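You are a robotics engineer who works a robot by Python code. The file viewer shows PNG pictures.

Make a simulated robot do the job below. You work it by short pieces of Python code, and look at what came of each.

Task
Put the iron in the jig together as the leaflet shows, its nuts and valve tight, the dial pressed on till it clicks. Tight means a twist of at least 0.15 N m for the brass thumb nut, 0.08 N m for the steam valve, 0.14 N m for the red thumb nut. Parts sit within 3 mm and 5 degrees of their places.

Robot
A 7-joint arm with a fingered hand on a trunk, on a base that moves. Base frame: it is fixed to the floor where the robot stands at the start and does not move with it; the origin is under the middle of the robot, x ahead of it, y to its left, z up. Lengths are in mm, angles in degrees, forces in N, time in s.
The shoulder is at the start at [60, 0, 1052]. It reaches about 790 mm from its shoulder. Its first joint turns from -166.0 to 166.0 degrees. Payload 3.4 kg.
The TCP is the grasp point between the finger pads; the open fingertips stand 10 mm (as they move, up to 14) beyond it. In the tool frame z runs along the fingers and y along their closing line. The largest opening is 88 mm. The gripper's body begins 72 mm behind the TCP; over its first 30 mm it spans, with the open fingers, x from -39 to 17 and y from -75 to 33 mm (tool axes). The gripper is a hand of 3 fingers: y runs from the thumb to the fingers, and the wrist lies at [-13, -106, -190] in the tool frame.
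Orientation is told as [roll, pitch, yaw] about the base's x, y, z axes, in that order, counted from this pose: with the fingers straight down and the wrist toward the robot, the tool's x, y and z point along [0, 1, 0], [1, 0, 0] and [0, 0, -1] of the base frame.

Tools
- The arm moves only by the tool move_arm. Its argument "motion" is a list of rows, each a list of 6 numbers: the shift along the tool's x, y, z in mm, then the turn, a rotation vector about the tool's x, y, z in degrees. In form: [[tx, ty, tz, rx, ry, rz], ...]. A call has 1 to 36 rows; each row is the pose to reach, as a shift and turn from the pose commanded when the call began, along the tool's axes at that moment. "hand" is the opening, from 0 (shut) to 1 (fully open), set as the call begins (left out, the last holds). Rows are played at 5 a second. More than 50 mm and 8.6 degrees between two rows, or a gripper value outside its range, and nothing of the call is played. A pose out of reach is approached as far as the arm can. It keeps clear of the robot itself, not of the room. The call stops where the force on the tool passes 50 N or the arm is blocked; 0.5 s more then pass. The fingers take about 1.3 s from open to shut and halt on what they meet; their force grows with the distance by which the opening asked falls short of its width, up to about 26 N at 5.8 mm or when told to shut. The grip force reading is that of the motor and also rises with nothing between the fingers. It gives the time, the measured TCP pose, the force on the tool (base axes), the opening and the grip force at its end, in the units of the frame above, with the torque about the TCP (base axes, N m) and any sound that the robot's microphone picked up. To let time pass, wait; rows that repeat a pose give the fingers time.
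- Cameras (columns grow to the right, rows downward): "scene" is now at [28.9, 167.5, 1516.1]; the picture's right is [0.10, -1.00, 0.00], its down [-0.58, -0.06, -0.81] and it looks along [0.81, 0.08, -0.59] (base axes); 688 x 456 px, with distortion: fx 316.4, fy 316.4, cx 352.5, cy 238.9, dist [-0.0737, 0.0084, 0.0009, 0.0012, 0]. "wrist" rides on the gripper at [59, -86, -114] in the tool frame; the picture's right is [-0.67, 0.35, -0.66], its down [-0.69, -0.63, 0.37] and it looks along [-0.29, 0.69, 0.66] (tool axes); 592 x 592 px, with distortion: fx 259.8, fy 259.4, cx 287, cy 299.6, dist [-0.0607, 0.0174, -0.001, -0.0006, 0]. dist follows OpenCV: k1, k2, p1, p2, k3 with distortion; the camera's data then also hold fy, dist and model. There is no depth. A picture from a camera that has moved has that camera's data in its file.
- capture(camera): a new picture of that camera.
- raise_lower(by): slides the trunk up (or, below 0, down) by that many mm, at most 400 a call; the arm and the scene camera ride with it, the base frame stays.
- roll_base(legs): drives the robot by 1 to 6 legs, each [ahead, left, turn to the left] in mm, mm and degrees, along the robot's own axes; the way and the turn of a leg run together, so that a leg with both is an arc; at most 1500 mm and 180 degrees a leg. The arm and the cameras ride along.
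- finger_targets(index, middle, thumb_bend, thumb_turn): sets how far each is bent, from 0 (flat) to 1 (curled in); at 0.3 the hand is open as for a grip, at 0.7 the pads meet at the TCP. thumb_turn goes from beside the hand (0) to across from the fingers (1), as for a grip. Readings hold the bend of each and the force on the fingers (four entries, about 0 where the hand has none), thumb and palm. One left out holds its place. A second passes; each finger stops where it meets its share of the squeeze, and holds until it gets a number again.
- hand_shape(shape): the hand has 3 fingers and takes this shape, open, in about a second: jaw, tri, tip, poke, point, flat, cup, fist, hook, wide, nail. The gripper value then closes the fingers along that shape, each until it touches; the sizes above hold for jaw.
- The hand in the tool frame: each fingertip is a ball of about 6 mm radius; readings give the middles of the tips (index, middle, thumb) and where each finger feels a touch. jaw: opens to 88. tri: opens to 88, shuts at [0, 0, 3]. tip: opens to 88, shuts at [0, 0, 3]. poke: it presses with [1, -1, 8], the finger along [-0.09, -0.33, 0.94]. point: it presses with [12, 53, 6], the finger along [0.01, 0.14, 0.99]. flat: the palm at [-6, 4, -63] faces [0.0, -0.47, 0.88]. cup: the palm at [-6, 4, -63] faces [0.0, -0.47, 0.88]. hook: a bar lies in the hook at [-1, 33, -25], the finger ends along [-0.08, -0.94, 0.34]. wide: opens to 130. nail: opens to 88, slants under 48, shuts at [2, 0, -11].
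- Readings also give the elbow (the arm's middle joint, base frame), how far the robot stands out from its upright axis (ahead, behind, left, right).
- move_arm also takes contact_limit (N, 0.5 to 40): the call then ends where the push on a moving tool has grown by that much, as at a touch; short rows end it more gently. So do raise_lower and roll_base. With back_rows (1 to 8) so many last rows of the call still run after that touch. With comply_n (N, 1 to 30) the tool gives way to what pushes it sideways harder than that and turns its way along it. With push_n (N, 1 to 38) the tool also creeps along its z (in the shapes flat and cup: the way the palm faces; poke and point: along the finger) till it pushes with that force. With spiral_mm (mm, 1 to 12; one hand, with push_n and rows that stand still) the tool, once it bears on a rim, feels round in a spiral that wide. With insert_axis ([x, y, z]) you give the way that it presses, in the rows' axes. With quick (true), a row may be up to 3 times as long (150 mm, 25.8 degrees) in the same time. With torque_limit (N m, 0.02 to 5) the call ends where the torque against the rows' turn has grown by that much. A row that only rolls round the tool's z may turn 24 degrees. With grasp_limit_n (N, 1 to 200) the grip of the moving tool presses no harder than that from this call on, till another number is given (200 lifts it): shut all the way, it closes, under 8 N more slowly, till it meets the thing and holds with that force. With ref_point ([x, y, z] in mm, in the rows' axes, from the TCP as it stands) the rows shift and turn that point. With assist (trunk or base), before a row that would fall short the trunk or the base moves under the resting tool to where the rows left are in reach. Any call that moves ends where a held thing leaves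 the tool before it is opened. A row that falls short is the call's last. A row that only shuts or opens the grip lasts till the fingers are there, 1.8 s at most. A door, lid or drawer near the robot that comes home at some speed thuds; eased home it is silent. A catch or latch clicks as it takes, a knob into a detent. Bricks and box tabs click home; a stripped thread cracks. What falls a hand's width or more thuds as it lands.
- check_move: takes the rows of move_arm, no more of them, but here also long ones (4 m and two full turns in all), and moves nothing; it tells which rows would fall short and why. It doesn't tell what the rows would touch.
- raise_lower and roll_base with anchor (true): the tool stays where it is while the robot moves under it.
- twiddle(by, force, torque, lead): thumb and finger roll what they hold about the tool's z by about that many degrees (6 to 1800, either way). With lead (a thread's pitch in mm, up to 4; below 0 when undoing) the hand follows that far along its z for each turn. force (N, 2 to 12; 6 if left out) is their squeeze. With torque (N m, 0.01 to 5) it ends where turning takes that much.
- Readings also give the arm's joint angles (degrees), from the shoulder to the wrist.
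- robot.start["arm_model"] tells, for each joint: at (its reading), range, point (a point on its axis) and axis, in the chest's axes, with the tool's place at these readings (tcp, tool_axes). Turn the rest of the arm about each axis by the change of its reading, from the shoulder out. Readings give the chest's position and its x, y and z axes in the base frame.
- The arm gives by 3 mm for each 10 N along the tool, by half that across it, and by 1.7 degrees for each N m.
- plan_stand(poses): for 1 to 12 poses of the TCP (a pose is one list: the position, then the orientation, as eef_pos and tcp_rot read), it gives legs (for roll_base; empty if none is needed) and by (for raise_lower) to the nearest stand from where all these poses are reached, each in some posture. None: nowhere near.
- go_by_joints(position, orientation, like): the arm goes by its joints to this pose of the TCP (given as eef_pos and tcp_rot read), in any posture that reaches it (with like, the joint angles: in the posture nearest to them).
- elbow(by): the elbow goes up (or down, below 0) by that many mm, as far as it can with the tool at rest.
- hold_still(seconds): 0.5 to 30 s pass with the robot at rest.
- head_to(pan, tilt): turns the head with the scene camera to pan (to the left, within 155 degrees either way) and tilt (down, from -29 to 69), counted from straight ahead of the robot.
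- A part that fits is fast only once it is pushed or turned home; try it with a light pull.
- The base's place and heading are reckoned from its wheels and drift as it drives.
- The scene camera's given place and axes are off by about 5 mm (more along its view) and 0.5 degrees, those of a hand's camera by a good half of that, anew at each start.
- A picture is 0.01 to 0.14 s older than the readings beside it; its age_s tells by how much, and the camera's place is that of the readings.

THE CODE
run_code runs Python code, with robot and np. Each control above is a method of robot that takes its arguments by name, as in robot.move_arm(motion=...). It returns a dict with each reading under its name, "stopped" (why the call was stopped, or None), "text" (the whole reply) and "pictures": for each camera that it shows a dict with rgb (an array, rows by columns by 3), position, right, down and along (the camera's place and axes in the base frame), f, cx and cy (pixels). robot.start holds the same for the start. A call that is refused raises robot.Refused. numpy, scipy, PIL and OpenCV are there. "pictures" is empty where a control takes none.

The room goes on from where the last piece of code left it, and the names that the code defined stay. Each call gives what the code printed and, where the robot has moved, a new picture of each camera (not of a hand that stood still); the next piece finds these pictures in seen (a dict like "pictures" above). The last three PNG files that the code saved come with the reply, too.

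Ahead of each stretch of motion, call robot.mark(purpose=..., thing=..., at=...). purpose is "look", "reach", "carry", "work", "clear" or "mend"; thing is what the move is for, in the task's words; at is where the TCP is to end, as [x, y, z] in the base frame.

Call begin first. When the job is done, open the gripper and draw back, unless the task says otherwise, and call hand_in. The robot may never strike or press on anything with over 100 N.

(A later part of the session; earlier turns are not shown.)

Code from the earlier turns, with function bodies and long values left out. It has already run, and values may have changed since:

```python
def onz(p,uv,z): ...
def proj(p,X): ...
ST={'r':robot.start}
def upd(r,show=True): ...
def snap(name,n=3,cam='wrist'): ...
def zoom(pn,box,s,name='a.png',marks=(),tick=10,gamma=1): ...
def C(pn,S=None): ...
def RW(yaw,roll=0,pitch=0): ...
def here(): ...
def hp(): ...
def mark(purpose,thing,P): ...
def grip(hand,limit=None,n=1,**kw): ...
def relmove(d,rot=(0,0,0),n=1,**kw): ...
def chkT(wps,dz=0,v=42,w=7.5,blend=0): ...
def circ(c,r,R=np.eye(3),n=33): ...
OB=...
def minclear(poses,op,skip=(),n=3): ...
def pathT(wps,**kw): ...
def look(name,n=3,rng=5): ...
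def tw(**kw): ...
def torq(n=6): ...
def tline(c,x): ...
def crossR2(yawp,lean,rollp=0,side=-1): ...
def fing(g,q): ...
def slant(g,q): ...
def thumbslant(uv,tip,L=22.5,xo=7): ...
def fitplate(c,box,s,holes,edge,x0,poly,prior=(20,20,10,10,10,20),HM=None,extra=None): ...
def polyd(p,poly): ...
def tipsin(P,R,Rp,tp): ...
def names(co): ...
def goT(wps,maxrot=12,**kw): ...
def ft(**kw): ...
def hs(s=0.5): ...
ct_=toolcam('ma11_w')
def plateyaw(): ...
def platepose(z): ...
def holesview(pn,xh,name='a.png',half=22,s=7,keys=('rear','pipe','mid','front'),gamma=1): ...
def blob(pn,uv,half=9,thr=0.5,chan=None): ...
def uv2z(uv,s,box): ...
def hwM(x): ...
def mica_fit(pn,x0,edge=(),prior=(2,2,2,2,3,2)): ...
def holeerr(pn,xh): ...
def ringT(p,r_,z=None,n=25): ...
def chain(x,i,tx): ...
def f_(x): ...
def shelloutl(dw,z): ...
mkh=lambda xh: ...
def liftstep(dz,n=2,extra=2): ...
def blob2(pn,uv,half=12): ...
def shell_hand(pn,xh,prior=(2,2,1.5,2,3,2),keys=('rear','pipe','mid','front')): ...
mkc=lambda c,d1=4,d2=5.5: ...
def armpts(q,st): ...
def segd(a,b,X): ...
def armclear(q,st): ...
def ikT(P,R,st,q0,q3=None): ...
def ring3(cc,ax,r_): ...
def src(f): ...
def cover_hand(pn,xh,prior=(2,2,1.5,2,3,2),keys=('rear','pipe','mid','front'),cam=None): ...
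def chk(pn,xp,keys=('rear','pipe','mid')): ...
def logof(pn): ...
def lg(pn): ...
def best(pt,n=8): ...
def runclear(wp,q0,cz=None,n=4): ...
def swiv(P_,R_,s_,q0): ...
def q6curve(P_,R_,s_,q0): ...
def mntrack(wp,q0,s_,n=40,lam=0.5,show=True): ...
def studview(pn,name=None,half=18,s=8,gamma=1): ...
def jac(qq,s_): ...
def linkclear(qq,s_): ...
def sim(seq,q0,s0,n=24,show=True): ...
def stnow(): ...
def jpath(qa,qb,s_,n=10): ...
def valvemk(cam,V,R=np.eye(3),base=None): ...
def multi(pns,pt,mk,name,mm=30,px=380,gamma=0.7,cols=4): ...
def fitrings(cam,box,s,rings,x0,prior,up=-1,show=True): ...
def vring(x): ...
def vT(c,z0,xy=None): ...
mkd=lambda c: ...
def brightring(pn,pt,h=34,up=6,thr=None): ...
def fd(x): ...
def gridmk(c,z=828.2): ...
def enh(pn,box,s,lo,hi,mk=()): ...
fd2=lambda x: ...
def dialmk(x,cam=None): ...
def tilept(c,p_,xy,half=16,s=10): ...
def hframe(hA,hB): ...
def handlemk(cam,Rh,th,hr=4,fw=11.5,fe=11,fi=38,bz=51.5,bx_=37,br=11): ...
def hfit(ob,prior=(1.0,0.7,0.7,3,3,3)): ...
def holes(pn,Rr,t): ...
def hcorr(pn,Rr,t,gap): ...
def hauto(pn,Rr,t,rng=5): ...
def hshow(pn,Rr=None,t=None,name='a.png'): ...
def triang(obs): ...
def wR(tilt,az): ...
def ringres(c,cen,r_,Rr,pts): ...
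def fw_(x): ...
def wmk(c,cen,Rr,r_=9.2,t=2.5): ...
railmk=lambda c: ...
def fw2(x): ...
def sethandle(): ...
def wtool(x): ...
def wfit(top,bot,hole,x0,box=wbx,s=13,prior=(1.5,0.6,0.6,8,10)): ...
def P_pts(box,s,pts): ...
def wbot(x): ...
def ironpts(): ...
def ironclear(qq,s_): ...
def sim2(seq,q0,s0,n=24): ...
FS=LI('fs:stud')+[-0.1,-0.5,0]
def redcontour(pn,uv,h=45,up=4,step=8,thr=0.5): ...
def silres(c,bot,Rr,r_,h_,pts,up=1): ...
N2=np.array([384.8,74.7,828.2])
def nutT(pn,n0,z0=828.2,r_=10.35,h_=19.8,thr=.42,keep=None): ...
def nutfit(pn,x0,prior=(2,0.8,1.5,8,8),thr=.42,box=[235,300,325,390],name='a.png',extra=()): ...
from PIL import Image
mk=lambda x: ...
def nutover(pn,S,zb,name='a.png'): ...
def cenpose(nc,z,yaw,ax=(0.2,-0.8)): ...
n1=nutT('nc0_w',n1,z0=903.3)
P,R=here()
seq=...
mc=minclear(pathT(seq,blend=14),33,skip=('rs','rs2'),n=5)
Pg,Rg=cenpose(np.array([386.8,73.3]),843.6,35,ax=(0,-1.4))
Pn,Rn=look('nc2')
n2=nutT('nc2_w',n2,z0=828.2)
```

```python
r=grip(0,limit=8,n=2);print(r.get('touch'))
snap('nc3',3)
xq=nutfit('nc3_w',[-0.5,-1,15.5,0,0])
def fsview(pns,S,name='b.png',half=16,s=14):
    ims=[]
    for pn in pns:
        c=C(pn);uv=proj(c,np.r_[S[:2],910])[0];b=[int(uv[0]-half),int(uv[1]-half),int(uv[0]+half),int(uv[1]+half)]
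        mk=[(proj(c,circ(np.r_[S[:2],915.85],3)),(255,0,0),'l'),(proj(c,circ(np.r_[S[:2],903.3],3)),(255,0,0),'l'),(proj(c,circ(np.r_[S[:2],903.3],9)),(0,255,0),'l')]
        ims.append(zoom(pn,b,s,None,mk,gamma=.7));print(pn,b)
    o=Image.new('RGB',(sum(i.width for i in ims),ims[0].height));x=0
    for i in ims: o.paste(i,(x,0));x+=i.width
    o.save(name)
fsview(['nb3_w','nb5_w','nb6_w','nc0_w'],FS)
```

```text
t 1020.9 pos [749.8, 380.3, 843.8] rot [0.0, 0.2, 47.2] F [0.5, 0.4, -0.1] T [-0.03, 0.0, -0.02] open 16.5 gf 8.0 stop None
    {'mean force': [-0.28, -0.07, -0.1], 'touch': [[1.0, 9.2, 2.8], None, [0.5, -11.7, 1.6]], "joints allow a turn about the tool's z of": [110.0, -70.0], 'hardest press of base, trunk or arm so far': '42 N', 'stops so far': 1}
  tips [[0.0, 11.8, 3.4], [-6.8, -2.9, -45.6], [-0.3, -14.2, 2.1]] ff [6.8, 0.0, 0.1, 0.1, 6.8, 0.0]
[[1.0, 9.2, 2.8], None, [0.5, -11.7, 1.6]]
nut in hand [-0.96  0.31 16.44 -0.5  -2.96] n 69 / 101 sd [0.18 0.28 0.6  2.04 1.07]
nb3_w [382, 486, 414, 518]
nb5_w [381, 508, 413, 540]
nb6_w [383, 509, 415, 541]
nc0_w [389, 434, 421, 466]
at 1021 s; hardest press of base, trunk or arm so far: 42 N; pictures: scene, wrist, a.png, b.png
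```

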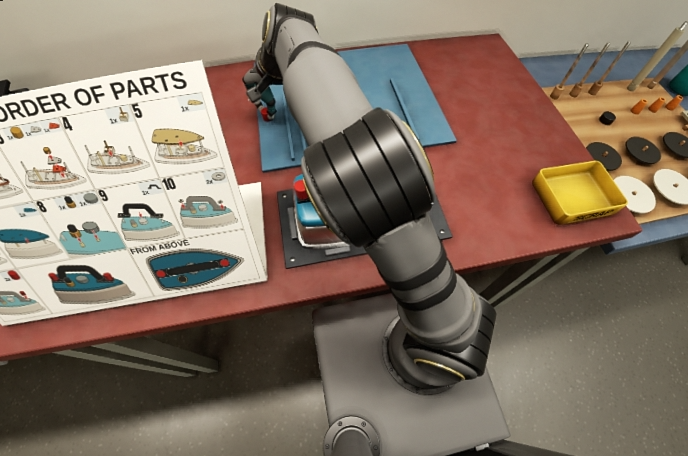

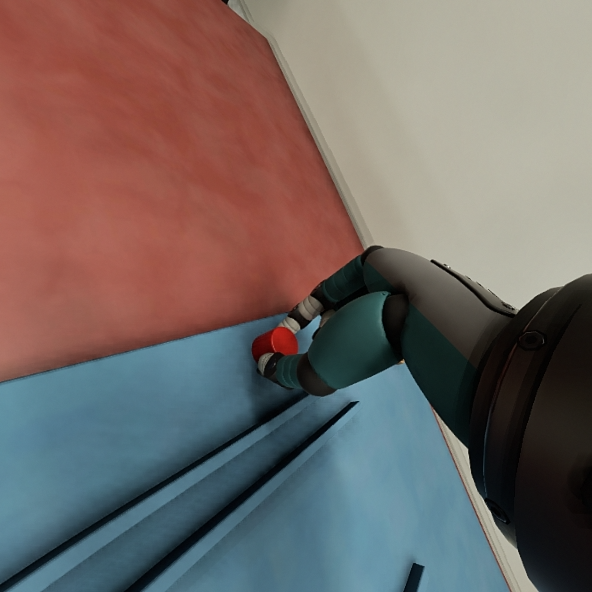

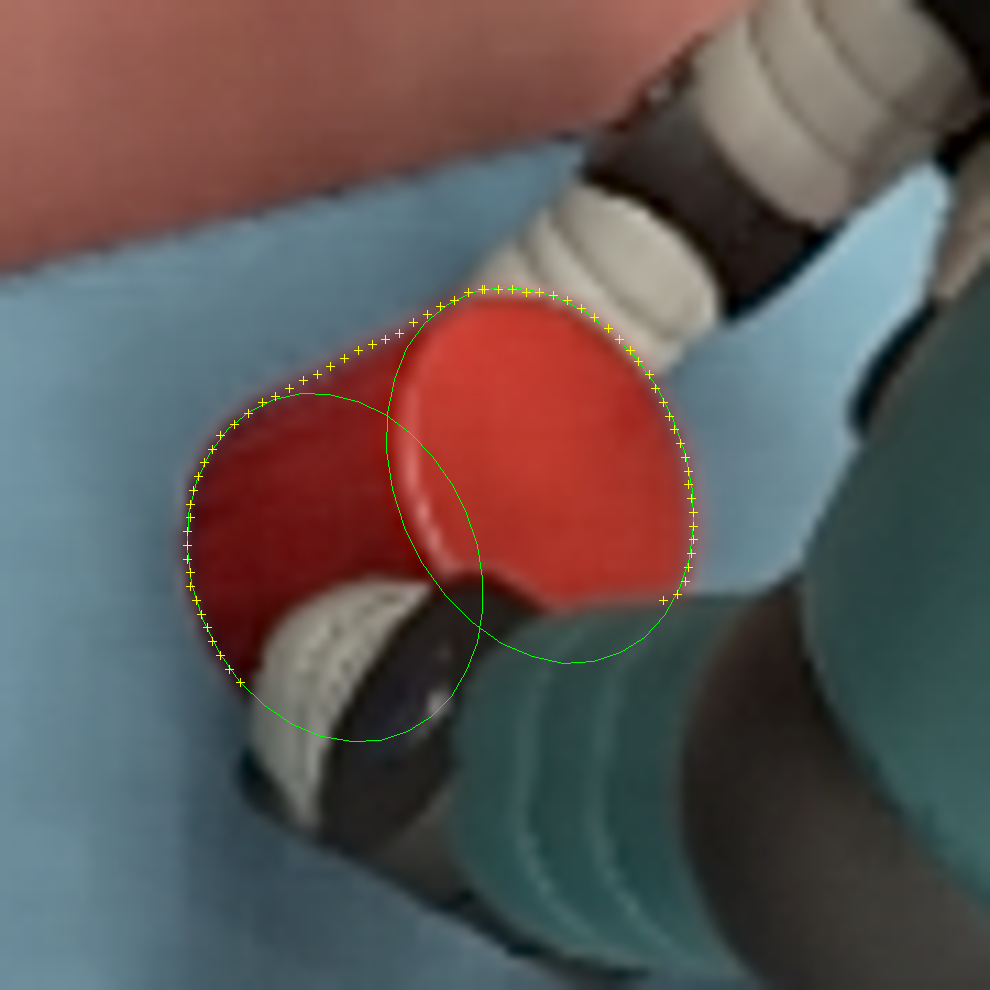

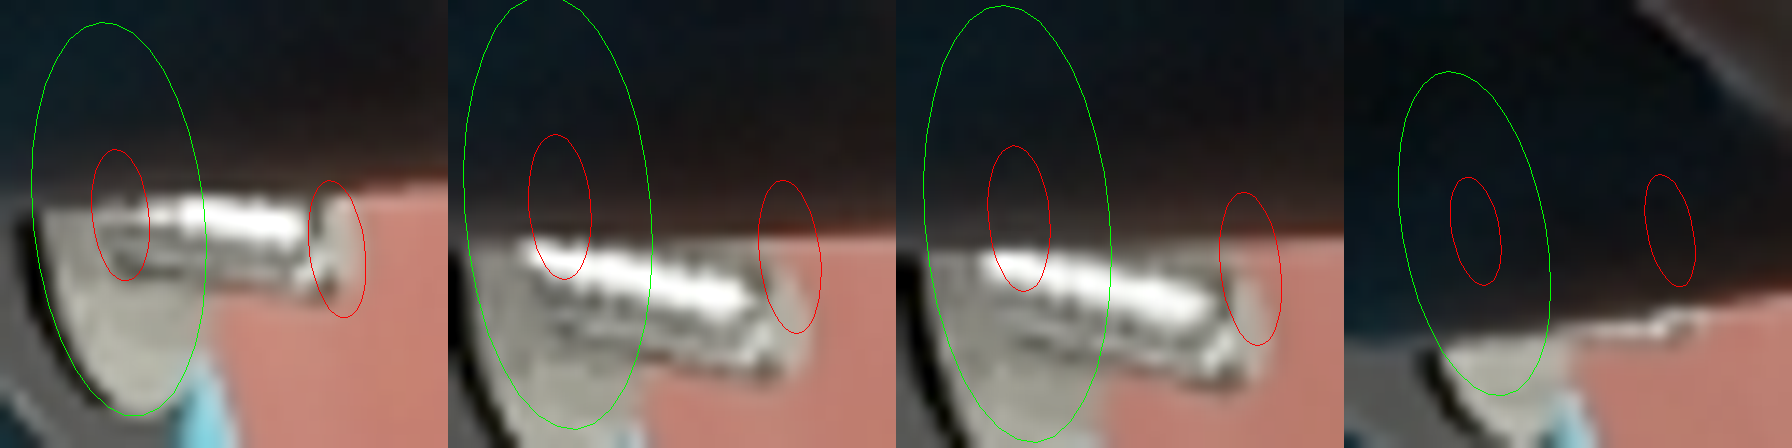

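```python
FS2=np.array([123.3,-135.0,915.85]);RS2=np.array([126.0,23.0,915.85])
# handle model follows the iron
def sethandle(RSx,FSx):
    d_=(FSx[:2]-RSx[:2]);d_=d_/np.linalg.norm(d_);a0=np.r_[RSx[:2]+24*d_,901];a1=np.r_[RSx[:2]+42*d_,950];b0=np.r_[FSx[:2]-24*d_,901];b1=np.r_[FSx[:2]-42*d_,950]
    OB['h3']=('s',a0,a1,11.5);OB['h2']=('s',b0,b1,11.5);OB['handle']=('s',b1,a1,11.5)
    for k in ('fs','fs2'): OB[k]=('c',FSx[:2].copy(),*OB[k][2:])
sethandle(RS2,FS2)
for y in (30,25,20,15,10,0,-10,-20,-30,-40):
    print(y,minclear([cenpose(FS2,918.5,y)],26,skip=('fs','fs2'),n=3))
P,R=here()
Ph,Rh=cenpose(FS2,948,18,ax=(-0.5,-0.9))
seq=[(P+[0,-2,22],R),(np.array([362,40,892.]),RW(35,0,0)),(np.array([285,-50,925.]),RW(28,0,0)),(np.array([185,-135,950.]),RW(20,0,0)),(Ph,Rh)]
qq=sim2(seq+[cenpose(FS2,919,18),cenpose(FS2,919,-10),cenpose(FS2,919,-35)],ST['r']['joint angles'],stnow())
print(minclear(pathT(seq,blend=20),22,skip=('red2',),n=5),chkT(seq,blend=20))
```

```text
30 [('h2', 2.8), ('handle', 14.7), ('ls', 43.8)]
25 [('h2', 4.5), ('handle', 17.6), ('ls', 44.5)]
20 [('h2', 6.2), ('handle', 20.4), ('ls', 45.1)]
15 [('h2', 7.8), ('handle', 23.2), ('ls', 45.9)]
10 [('h2', 9.5), ('handle', 25.9), ('ls', 46.7)]
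0 [('h2', 12.6), ('handle', 27.5), ('ls', 48.4)]
-10 [('h2', 13.4), ('handle', 24.4), ('ls', 50.1)]
-20 [('h2', 10.6), ('handle', 20.6), ('ls', 48.4)]
-30 [('h2', 7.7), ('handle', 16.4), ('ls', 46.9)]
-40 [('h2', 4.7), ('handle', 11.3), ('ls', 45.5)]
[386.  71. 866.] yaw 35 [-163. -133.    0.  855.] q [-55  26 -50  83  44  49 -40] elbow [  -3.  -37. 1078.] leaf,table,iron [68. 41. 75.] lim 60 err 0.0
[362.  40. 892.] yaw 35 [-163. -133.    0.  855.] q [-59  18 -54  89  38  50 -41] elbow [ -28.  -64. 1097.] leaf,table,iron [74. 41. 87.] lim 58 err 0.0
[285. -50. 925.] yaw 28 [-163. -133.    0.  855.] q [-63 -17 -49 107  -4  48 -15] elbow [-104. -195. 1111.] leaf,table,iron [ 85.  41. 107.] lim 40 err 0.0
[ 185. -135.  950.] yaw 20 [-163. -133.    0.  855.] q [-43 -43 -31 120 -19  61  -5] elbow [-205. -255. 1064.] leaf,table,iron [120.  41. 113.] lim 27 err 0.0
[ 124. -134.  948.] yaw 18 [-163. -133.    0.  855.] q [-36 -56 -22 128 -19  68   0] elbow [-254. -260. 1028.] leaf,table,iron [199.  41. 130.] lim 19 err 0.0
[ 124. -135.  919.] yaw 18 [-163. -133.    0.  855.] q [-35 -58 -23 134 -20  64   0] elbow [-261. -262. 1020.] leaf,table,iron [209.  41. 130.] lim 13 err 0.0
[ 124. -135.  919.] yaw -10 [-163. -133.    0.  855.] q [-19 -53  -7 136 -22  63  27] elbow [-278. -200. 1038.] leaf,table,iron [161.  41. 130.] lim 11 err 0.0
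[ 124. -136.  919.] yaw -35 [-163. -133.    0.  855.] q [ -7 -48   7 134 -23  69  51] elbow [-271. -150. 1055.] leaf,table,iron [125.  41. 119.] lim 11 err 0.0
[('h2', 13.8), ('handle', 17.1), ('fs', 24.0), ('dial', 59.3), ('h3', 61.7)] every row is in reach
at 1021 s; hardest press of base, trunk or arm so far: 42 N; pictures: scene, wrist
```

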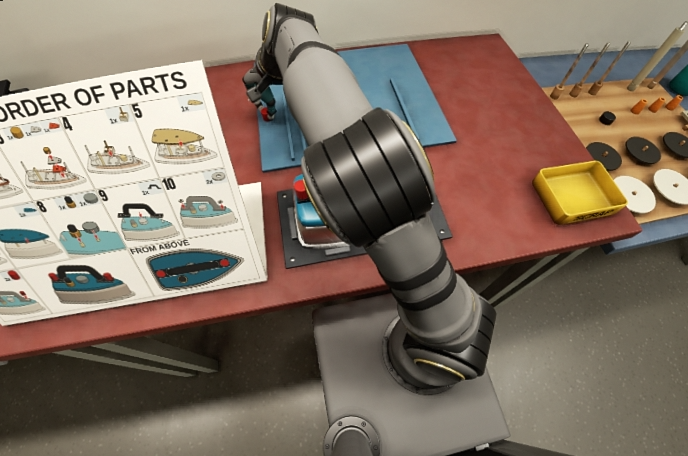

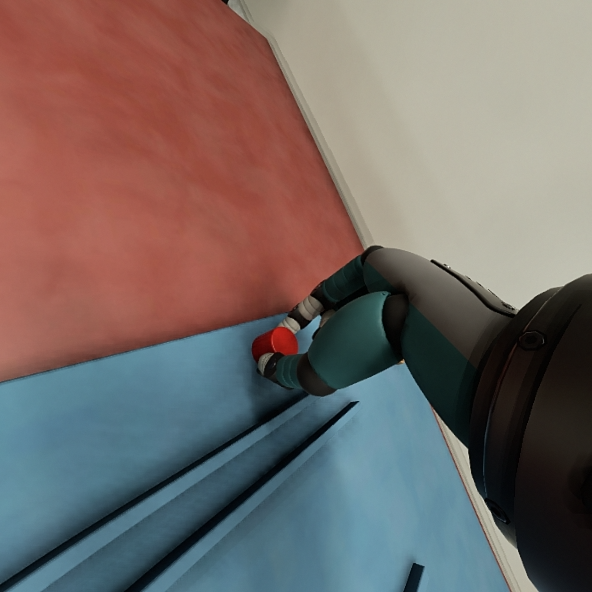

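```python
nb=np.array([-0.6,-0.5,15.6])
Ph,Rh=cenpose(FS2,948,12,ax=nb)
P,R=here()
seq=[(P+[0,-2,22],R),(np.array([362,40,892.]),RW(35,0,0)),(np.array([285,-50,925.]),RW(27,0,0)),(np.array([185,-134,949.]),RW(16,0,0)),(Ph+[12,0,0.5],RW(12.5,0,0)),(Ph+[1,0,0],Rh)]
mark('carry','red thumb nut',cenpose(FS2,923,12,ax=nb)[0])
r=goT(seq,maxrot=28,v=30,blend=20,extra=2)
print(r['stopped'],r['fingertips'],r['finger forces'])
Pn,Rn=look('nd0')
c=C('nd0_w')
zoom('nd0_w',[215,315,305,405],11,'a.png',[(proj(c,circ(np.r_[FS2[:2],915.85],3)),(255,0,255),'l'),(proj(c,circ(np.r_[FS2[:2],903.3],3)),(255,0,255),'l'),(proj(c,circ(np.r_[FS2[:2],903.3],9)),(255,255,0),'l'),(proj(ct_,circ(nb,10.35)),(0,255,0),'l'),(proj(ct_,circ(nb-[0,0,19.6],10.35)),(0,255,0),'l')],gamma=.7)
print('nut bottom',(Pn+Rn@nb).round(2))
```

```text
t 1024.4 pos [538.9, 121.4, 948.2] rot [-0.1, -0.3, 24.5] F [-0.4, -0.2, 0.0] T [-0.02, -0.02, -0.01] open 14.7 gf 7.8 stop None
    {'mean force': [-0.74, -0.07, -0.62], 'touch': [[0.6, 9.5, 2.6], None, [0.6, -10.5, 2.9]], "joints allow a turn about the tool's z of": [0.0, -120.0], 'hardest press of base, trunk or arm so far': '42 N', 'stops so far': 1}
  T: [ 124.4 -134.7  948.2] yaw 12.1 roll -0.1 pitch -0.3 q [-45, -59, -22, 129, -30, 71, 16] chest z 855.5
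None [[1.0, 12.5, 3.3], [-6.6, -1.8, -49.3], [0.2, -15.7, 2.7]] [6.7, 0.0, 0.1, 0.1, 6.7, 0.0]
nd0_w [('pB:plate', 'pC:plate', -1.2)]
  cam says [ 125.32 -134.58  948.15] [-0.07 -0.23 12.11] ['pBC', 'pCD', 'pDA', 'mAB', 'mDA']
nut bottom [ 125.02 -135.27  932.55]
at 1024 s; hardest press of base, trunk or arm so far: 42 N; pictures: scene, wrist, a.png
```

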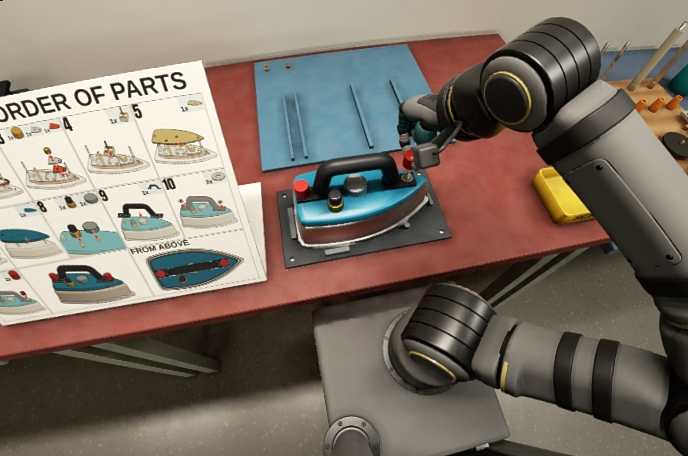

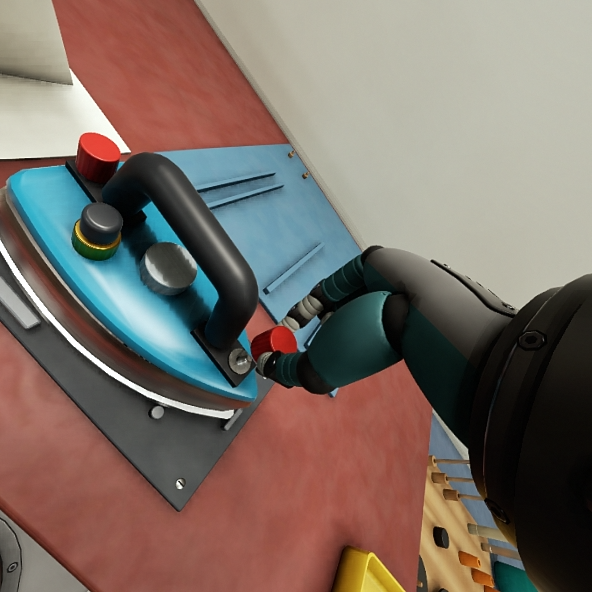

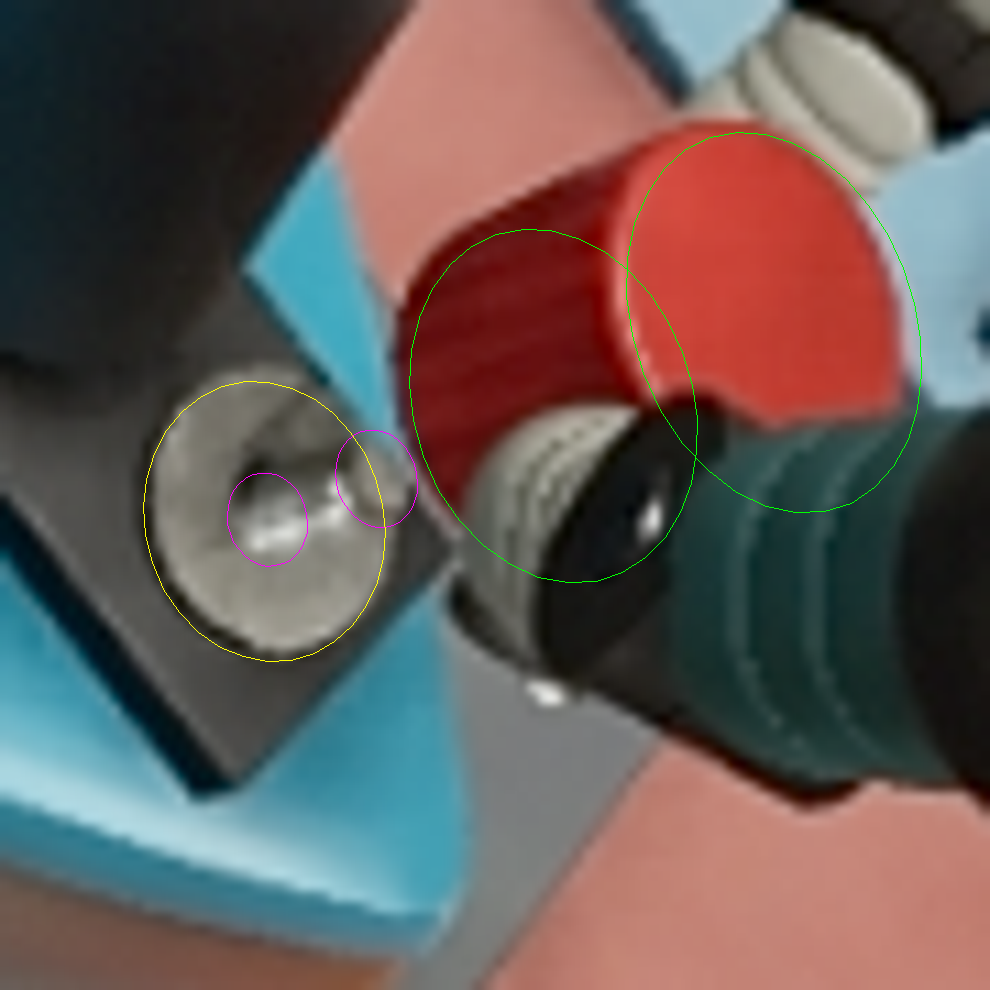

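```python
nb=np.array([0.5,-0.7,15.5]);FS2=np.array([123.6,-135.0,915.85])
d=np.r_[FS2[:2],918.3]-(Pn+Rn@nb);print(d)
P,R=here()
r=goT([(P+d*[1,1,0.5],R),(P+d,R)],v=8,extra=1,contact_limit=2)
Pn,Rn=look('nd1')
def hov(pn,S,name='a.png'):
    c=C(pn);zoom(pn,[225,310,315,400],11,name,[(proj(c,circ(np.r_[S[:2],915.85],3)),(255,0,255),'l'),(proj(c,circ(np.r_[S[:2],903.3],3)),(255,0,255),'l'),(proj(c,circ(np.r_[S[:2],903.3],9)),(255,255,0),'l'),(proj(ct_,circ(nb,10.35)),(0,255,0),'l'),(proj(ct_,circ(nb-[0,0,19.6],10.35)),(0,255,0),'l')],gamma=.7)
hov('nd1_w',FS2)
print('nut bottom',(Pn+Rn@nb).round(2))
```

```text
[ -1.    -0.76 -14.35]
t 1025.5 pos [538.7, 120.6, 932.9] rot [-0.1, -0.2, 24.5] F [0.6, -0.1, -0.4] T [0.0, -0.03, 0.01] open 15.1 gf 7.6 stop None
    {'touch': [[0.5, 8.9, 3.6], None, [0.7, -10.7, 2.1]], "joints allow a turn about the tool's z of": [0.0, -130.0], 'hardest press of base, trunk or arm so far': '42 N', 'stops so far': 1}
  T: [ 124.1 -135.5  932.9] yaw 12.1 roll -0.1 pitch -0.2 q [-44, -61, -22, 133, -30, 70, 16] chest z 855.5
  cam says [ 123.41 -135.09  933.61] [-0.06 -0.19 12.17] ['pCD', 'pDA', 'mAB', 'mDA']
nut bottom [ 122.68 -134.75  918.1 ]
at 1025 s; hardest press of base, trunk or arm so far: 42 N; pictures: scene, wrist, a.png
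```

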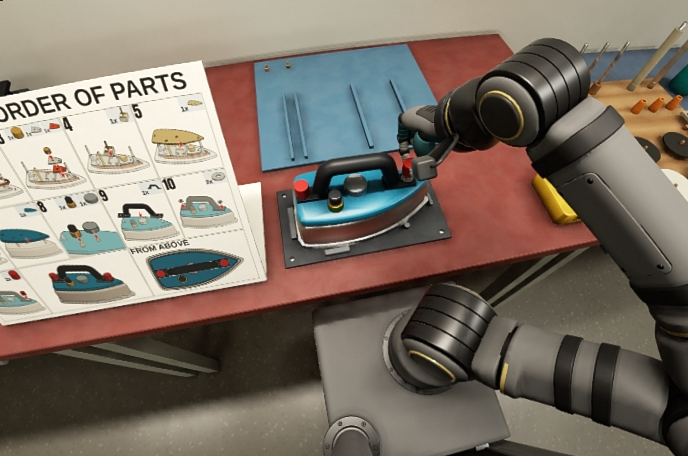

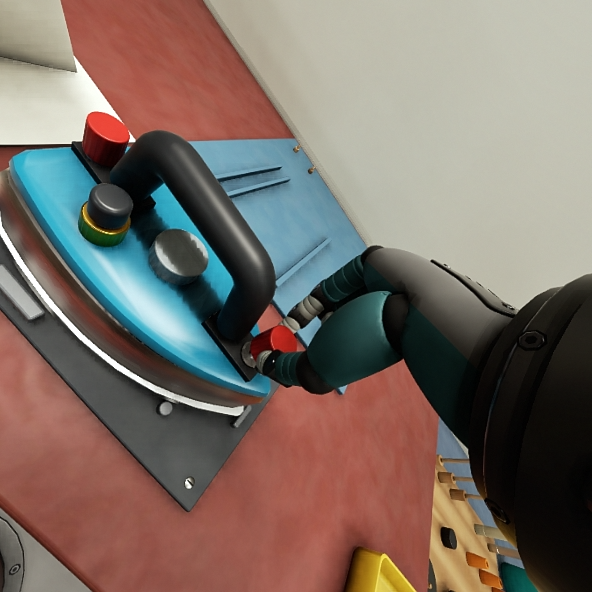

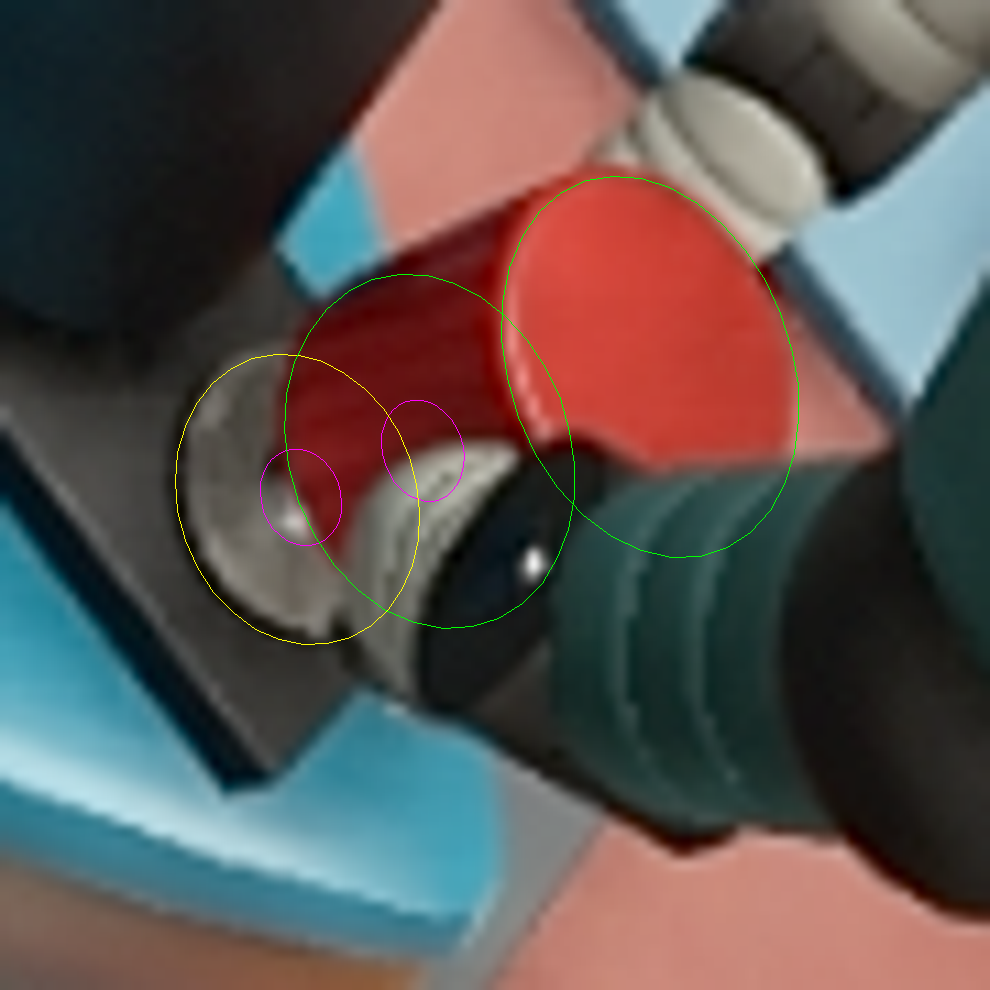

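```python
r=relmove([0,-0.2,-12],n=10,contact_limit=2)
Pn,Rn=look('nd2')
print('nut bottom',(Pn+Rn@nb).round(2),r['fingertips'],r['finger forces'])
hov('nd2_w',FS2)
```

```text
t 1027.2 pos [538.4, 119.7, 930.7] rot [-0.1, -0.2, 24.5] F [0.8, 0.1, -0.7] T [-0.03, -0.01, -0.06] open 15.1 gf 8.0 stop stopped in row 6: the force on the tool changed by as much as was asked; the commanded pose now lies on the row's line, as far along as the tool got
    {'touch': [[0.8, 9.4, 2.8], None, [0.6, -9.7, 2.6]], "joints allow a turn about the tool's z of": [0.0, -130.0], 'hardest press of base, trunk or arm so far': '42 N', 'stops so far': 1, 'stopped in row 6': "the force on the tool changed by as much as was asked; the commanded pose now lies on the row's line, as far along as the tool got"}
  T: [ 123.6 -136.3  930.7] yaw 12.1 roll -0.1 pitch -0.2 q [-44, -61, -23, 133, -30, 69, 16] chest z 855.5
  cam says [ 123.63 -135.78  930.86] [-0.04 -0.15 12.14] ['pCD', 'pDA', 'mAB', 'mDA']
nut bottom [ 122.88 -135.45  915.35] [[-0.2, 12.9, 2.9], [-6.6, -1.8, -49.3], [0.8, -14.1, 1.3]] [7.4, 0.0, 0.0, 0.1, 7.0, 0.1]
at 1027 s; hardest press of base, trunk or arm so far: 42 N; pictures: scene, wrist, a.png
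```

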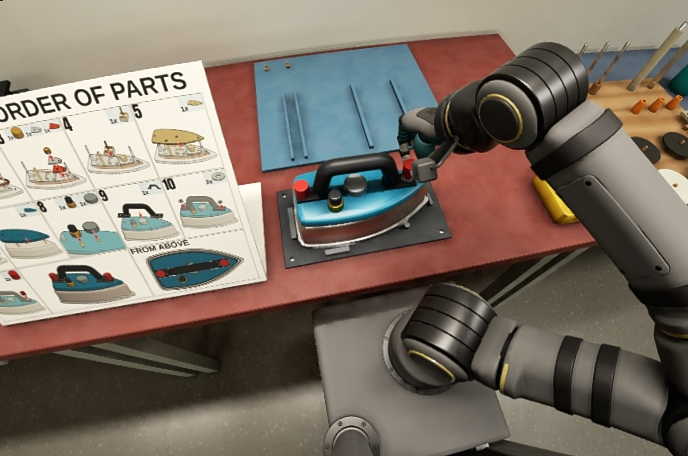

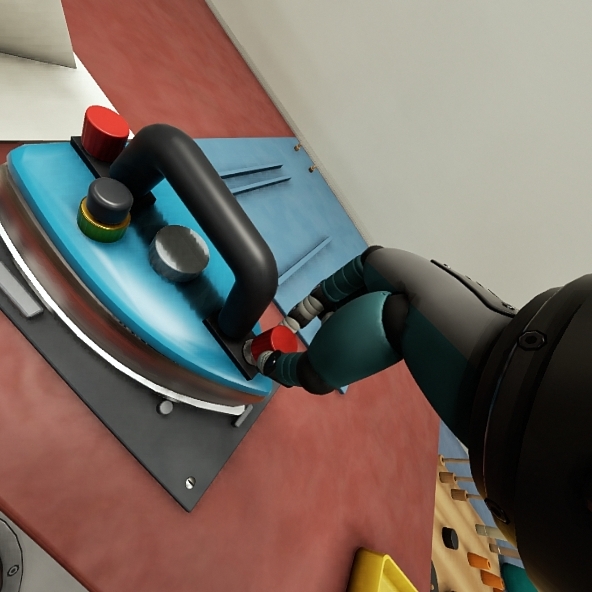

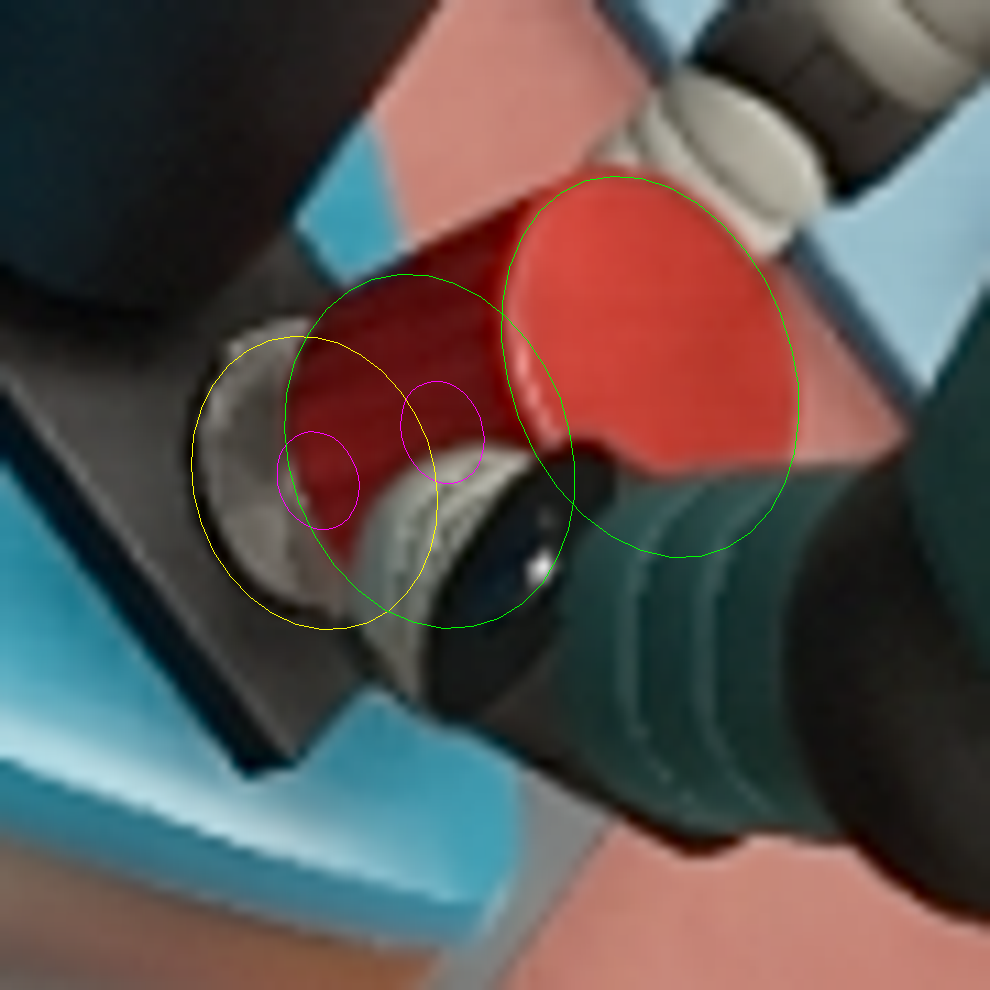

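```python
c=C('nd2_w')
uvs=proj(c,np.r_[FS2[:2],915.85])[0]+np.array([-2,-10])/11
uvn=proj(ct_,nb)[0]+np.array([-2,-4])/11
ps=onz(c,uvs,915.85);pn_=onz(c,uvn,915.85);print(ps,pn_,ps-pn_)
dd=(np.array(ps)-np.array(pn_)).ravel();dd[2]=0
P,R=here()
r=goT([(P+dd*0.85+[0,0,1.2],R)],v=2,extra=1)
Pn,Rn=look('nd3');hov('nd3_w',FS2);print('nut bottom',(Pn+Rn@nb).round(2))
```

```text
[ 123.92 -134.51  915.85] [ 122.56 -135.04  915.85] [1.37 0.54 0.  ]
t 1027.7 pos [540.0, 119.6, 931.4] rot [-0.1, -0.2, 24.5] F [0.3, -0.1, -0.1] T [-0.02, 0.0, 0.01] open 15.1 gf 8.2 stop None
    {'touch': [[1.6, 8.6, 2.6], None, [0.7, -10.4, 1.7]], "joints allow a turn about the tool's z of": [0.0, -130.0], 'hardest press of base, trunk or arm so far': '42 N', 'stops so far': 1}
  T: [ 125.1 -136.7  931.4] yaw 12.1 roll -0.1 pitch -0.2 q [-44, -61, -23, 133, -30, 69, 16] chest z 855.5
  cam says [ 124.36 -135.89  931.74] [-0.06 -0.14 12.13] ['pCD', 'pDA', 'mAB', 'mDA']
nut bottom [ 123.61 -135.55  916.24]
at 1028 s; hardest press of base, trunk or arm so far: 42 N; pictures: scene, wrist, a.png
```

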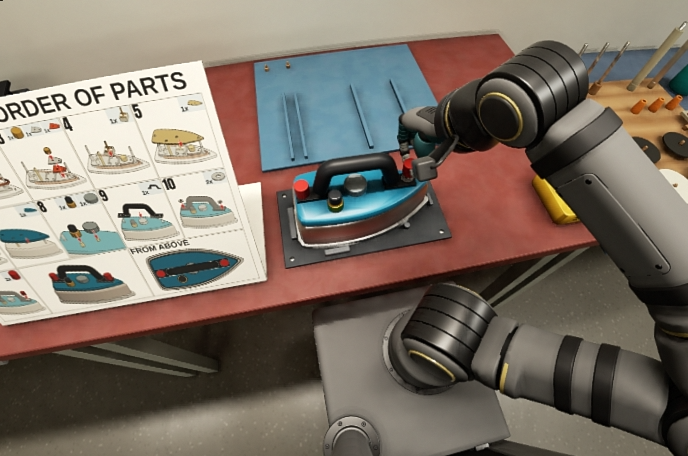

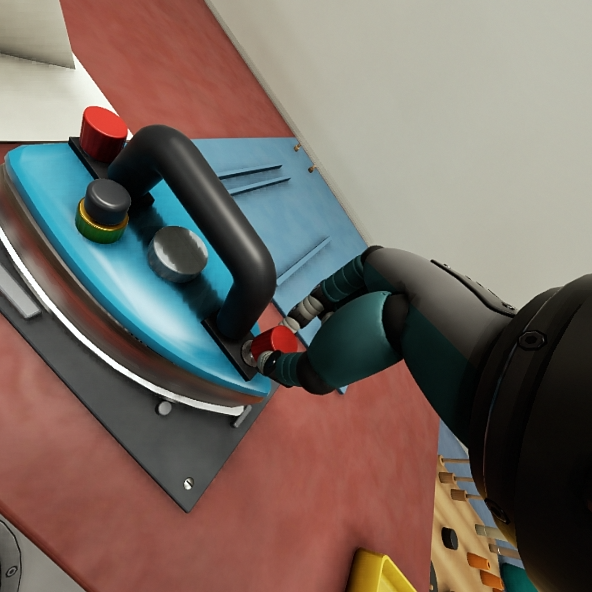

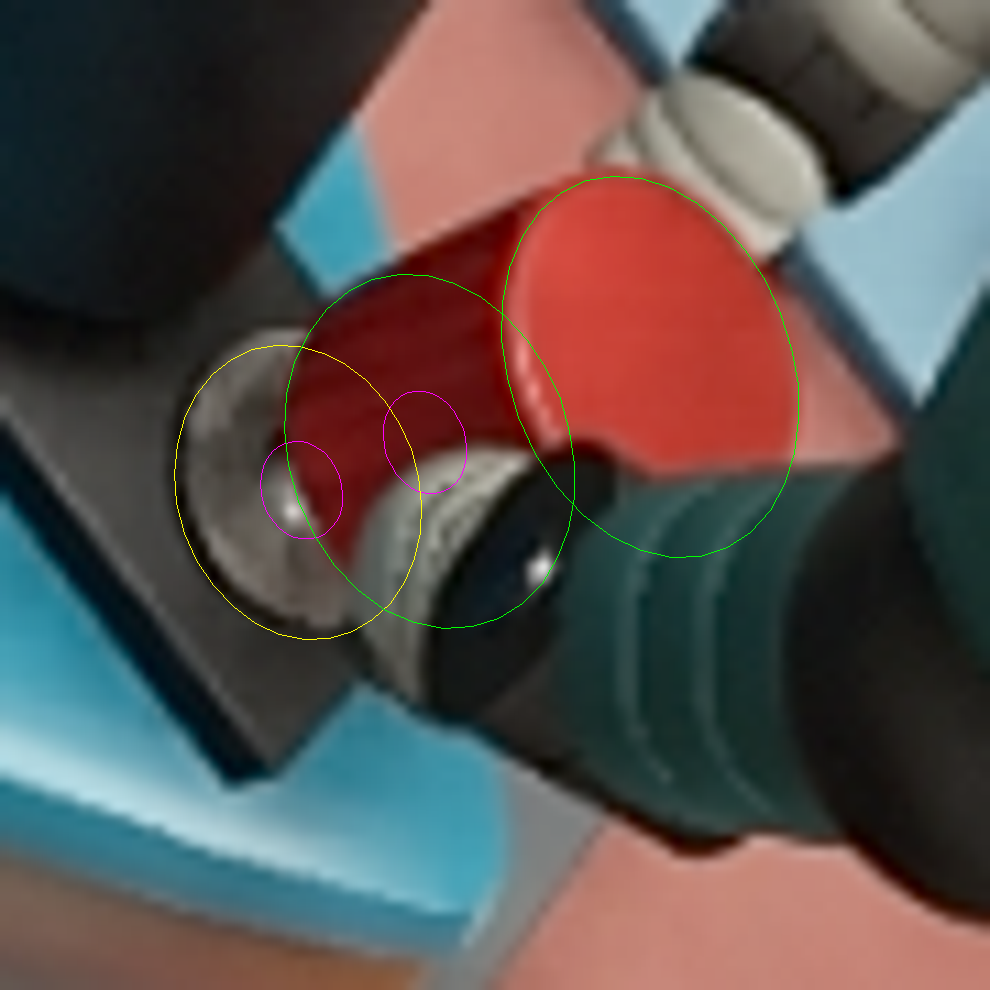

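```python
P,R=here()
dl=lambda d:list(map(float,np.r_[R.T@np.array(d,float),0,0,0]))
rows=[dl([0.2,0.7,0]),dl([0.3,1.1,0]),dl([0.3,1.1,-0.3])]+[dl([0.3,1.1,-0.3-1.1*k]) for k in range(1,11)]
r=upd(robot.move_arm(motion=rows,contact_limit=2));hp()
Pn,Rn=look('nd4');hov('nd4_w',FS2);print('nut bottom',(Pn+Rn@nb).round(2),r['fingertips'])
```

```text
t 1030.5 pos [538.4, 120.3, 924.3] rot [-0.1, -0.3, 24.5] F [-0.2, -1.1, -1.2] T [0.0, -0.01, -0.05] open 15.9 gf 8.2 stop stopped in row 12: the force on the tool changed by as much as was asked; the commanded pose now lies on the row's line, as far along as the tool got
    {'touch': [[1.1, 8.1, 3.0], None, [-0.9, -11.8, 1.5]], "joints allow a turn about the tool's z of": [0.0, -130.0], 'hardest press of base, trunk or arm so far': '42 N', 'stops so far': 1, 'stopped in row 12': "the force on the tool changed by as much as was asked; the commanded pose now lies on the row's line, as far along as the tool got"}
  T: [ 123.7 -135.7  924.3] yaw 12.1 roll -0.1 pitch -0.3 q [-44, -61, -23, 135, -30, 68, 16] chest z 855.5
  cam says [ 124.72 -134.94  923.96] [-0.11 -0.22 12.12] ['pCD', 'pDA', 'mAB']
nut bottom [ 123.99 -134.62  908.46] [[-0.5, 11.6, 3.3], [-6.6, -1.8, -49.3], [-0.2, -14.7, 1.9]]
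at 1031 s; hardest press of base, trunk or arm so far: 42 N; pictures: scene, wrist, a.png
```

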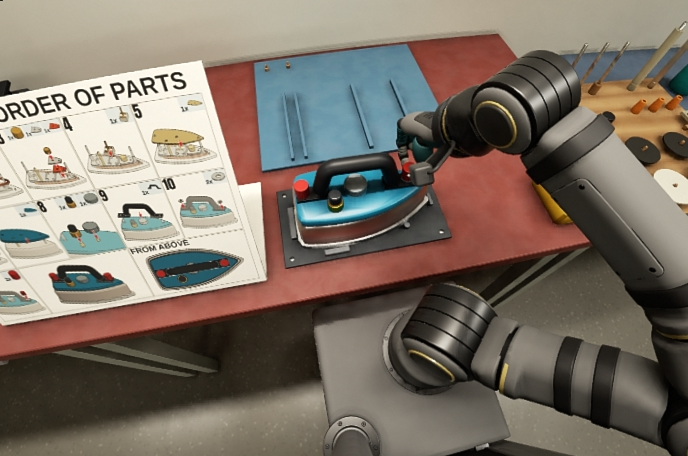

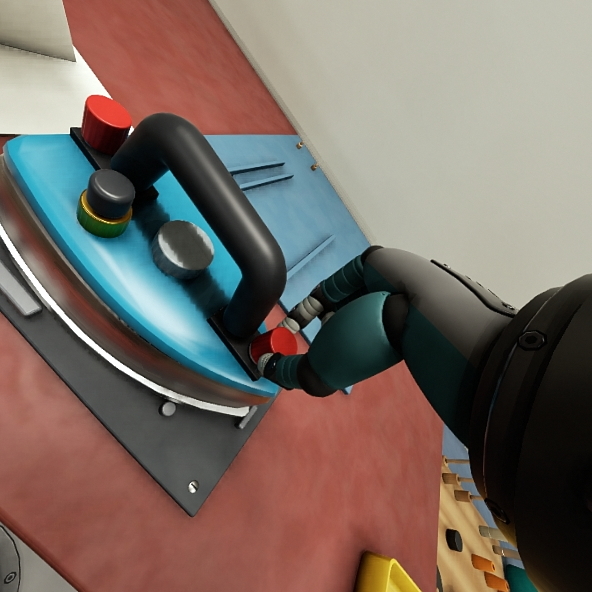

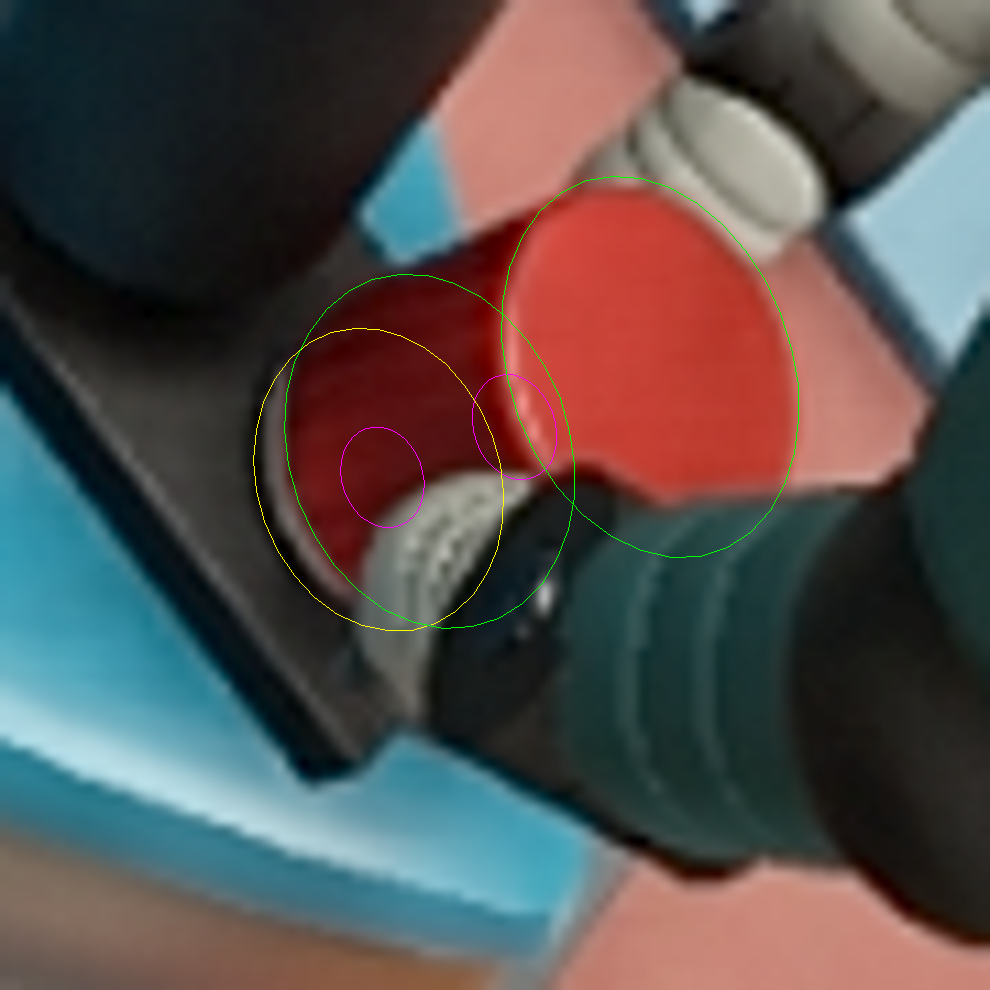

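```python
mark('work','red thumb nut',here()[0]-[0,0,5])
r=tw(by=1080,force=8,torque=0.11,lead=1)
Pn,Rn=look('nd5')
nutover('nd5_w',FS2,905.0);
```

```text
t 1089.8 pos [539.9, 120.1, 921.1] rot [-0.1, -0.2, 24.5] F [-0.5, 0.0, 0.3] T [0.01, -0.02, -0.03] open 23.1 gf 0.1 stop None
    {'hardest press of base, trunk or arm so far': '42 N', 'stops so far': 1, 'fingers rolled': 1078.0, 'strokes': 30}
{'fingertips': [[7.3, 14.9, 3.4], [-7.1, -1.4, -42.9], [-5.6, -18.0, 2.5]]} ['hardest press of base, trunk or arm so far: 42 N', 'stops so far: 1', 'fingers rolled: 1078.0', 'strokes: 30']
  T: [ 125.1 -136.2  921.1] yaw 12.1 roll -0.1 pitch -0.2 q [-43, -61, -23, 135, -31, 68, 16] chest z 855.5
  cam says [ 124.76 -135.01  921.12] [-0.09 -0.17 12.1 ] ['pCD', 'pDA', 'mAB']
at 1090 s; hardest press of base, trunk or arm so far: 42 N; pictures: scene, wrist, a.png
```

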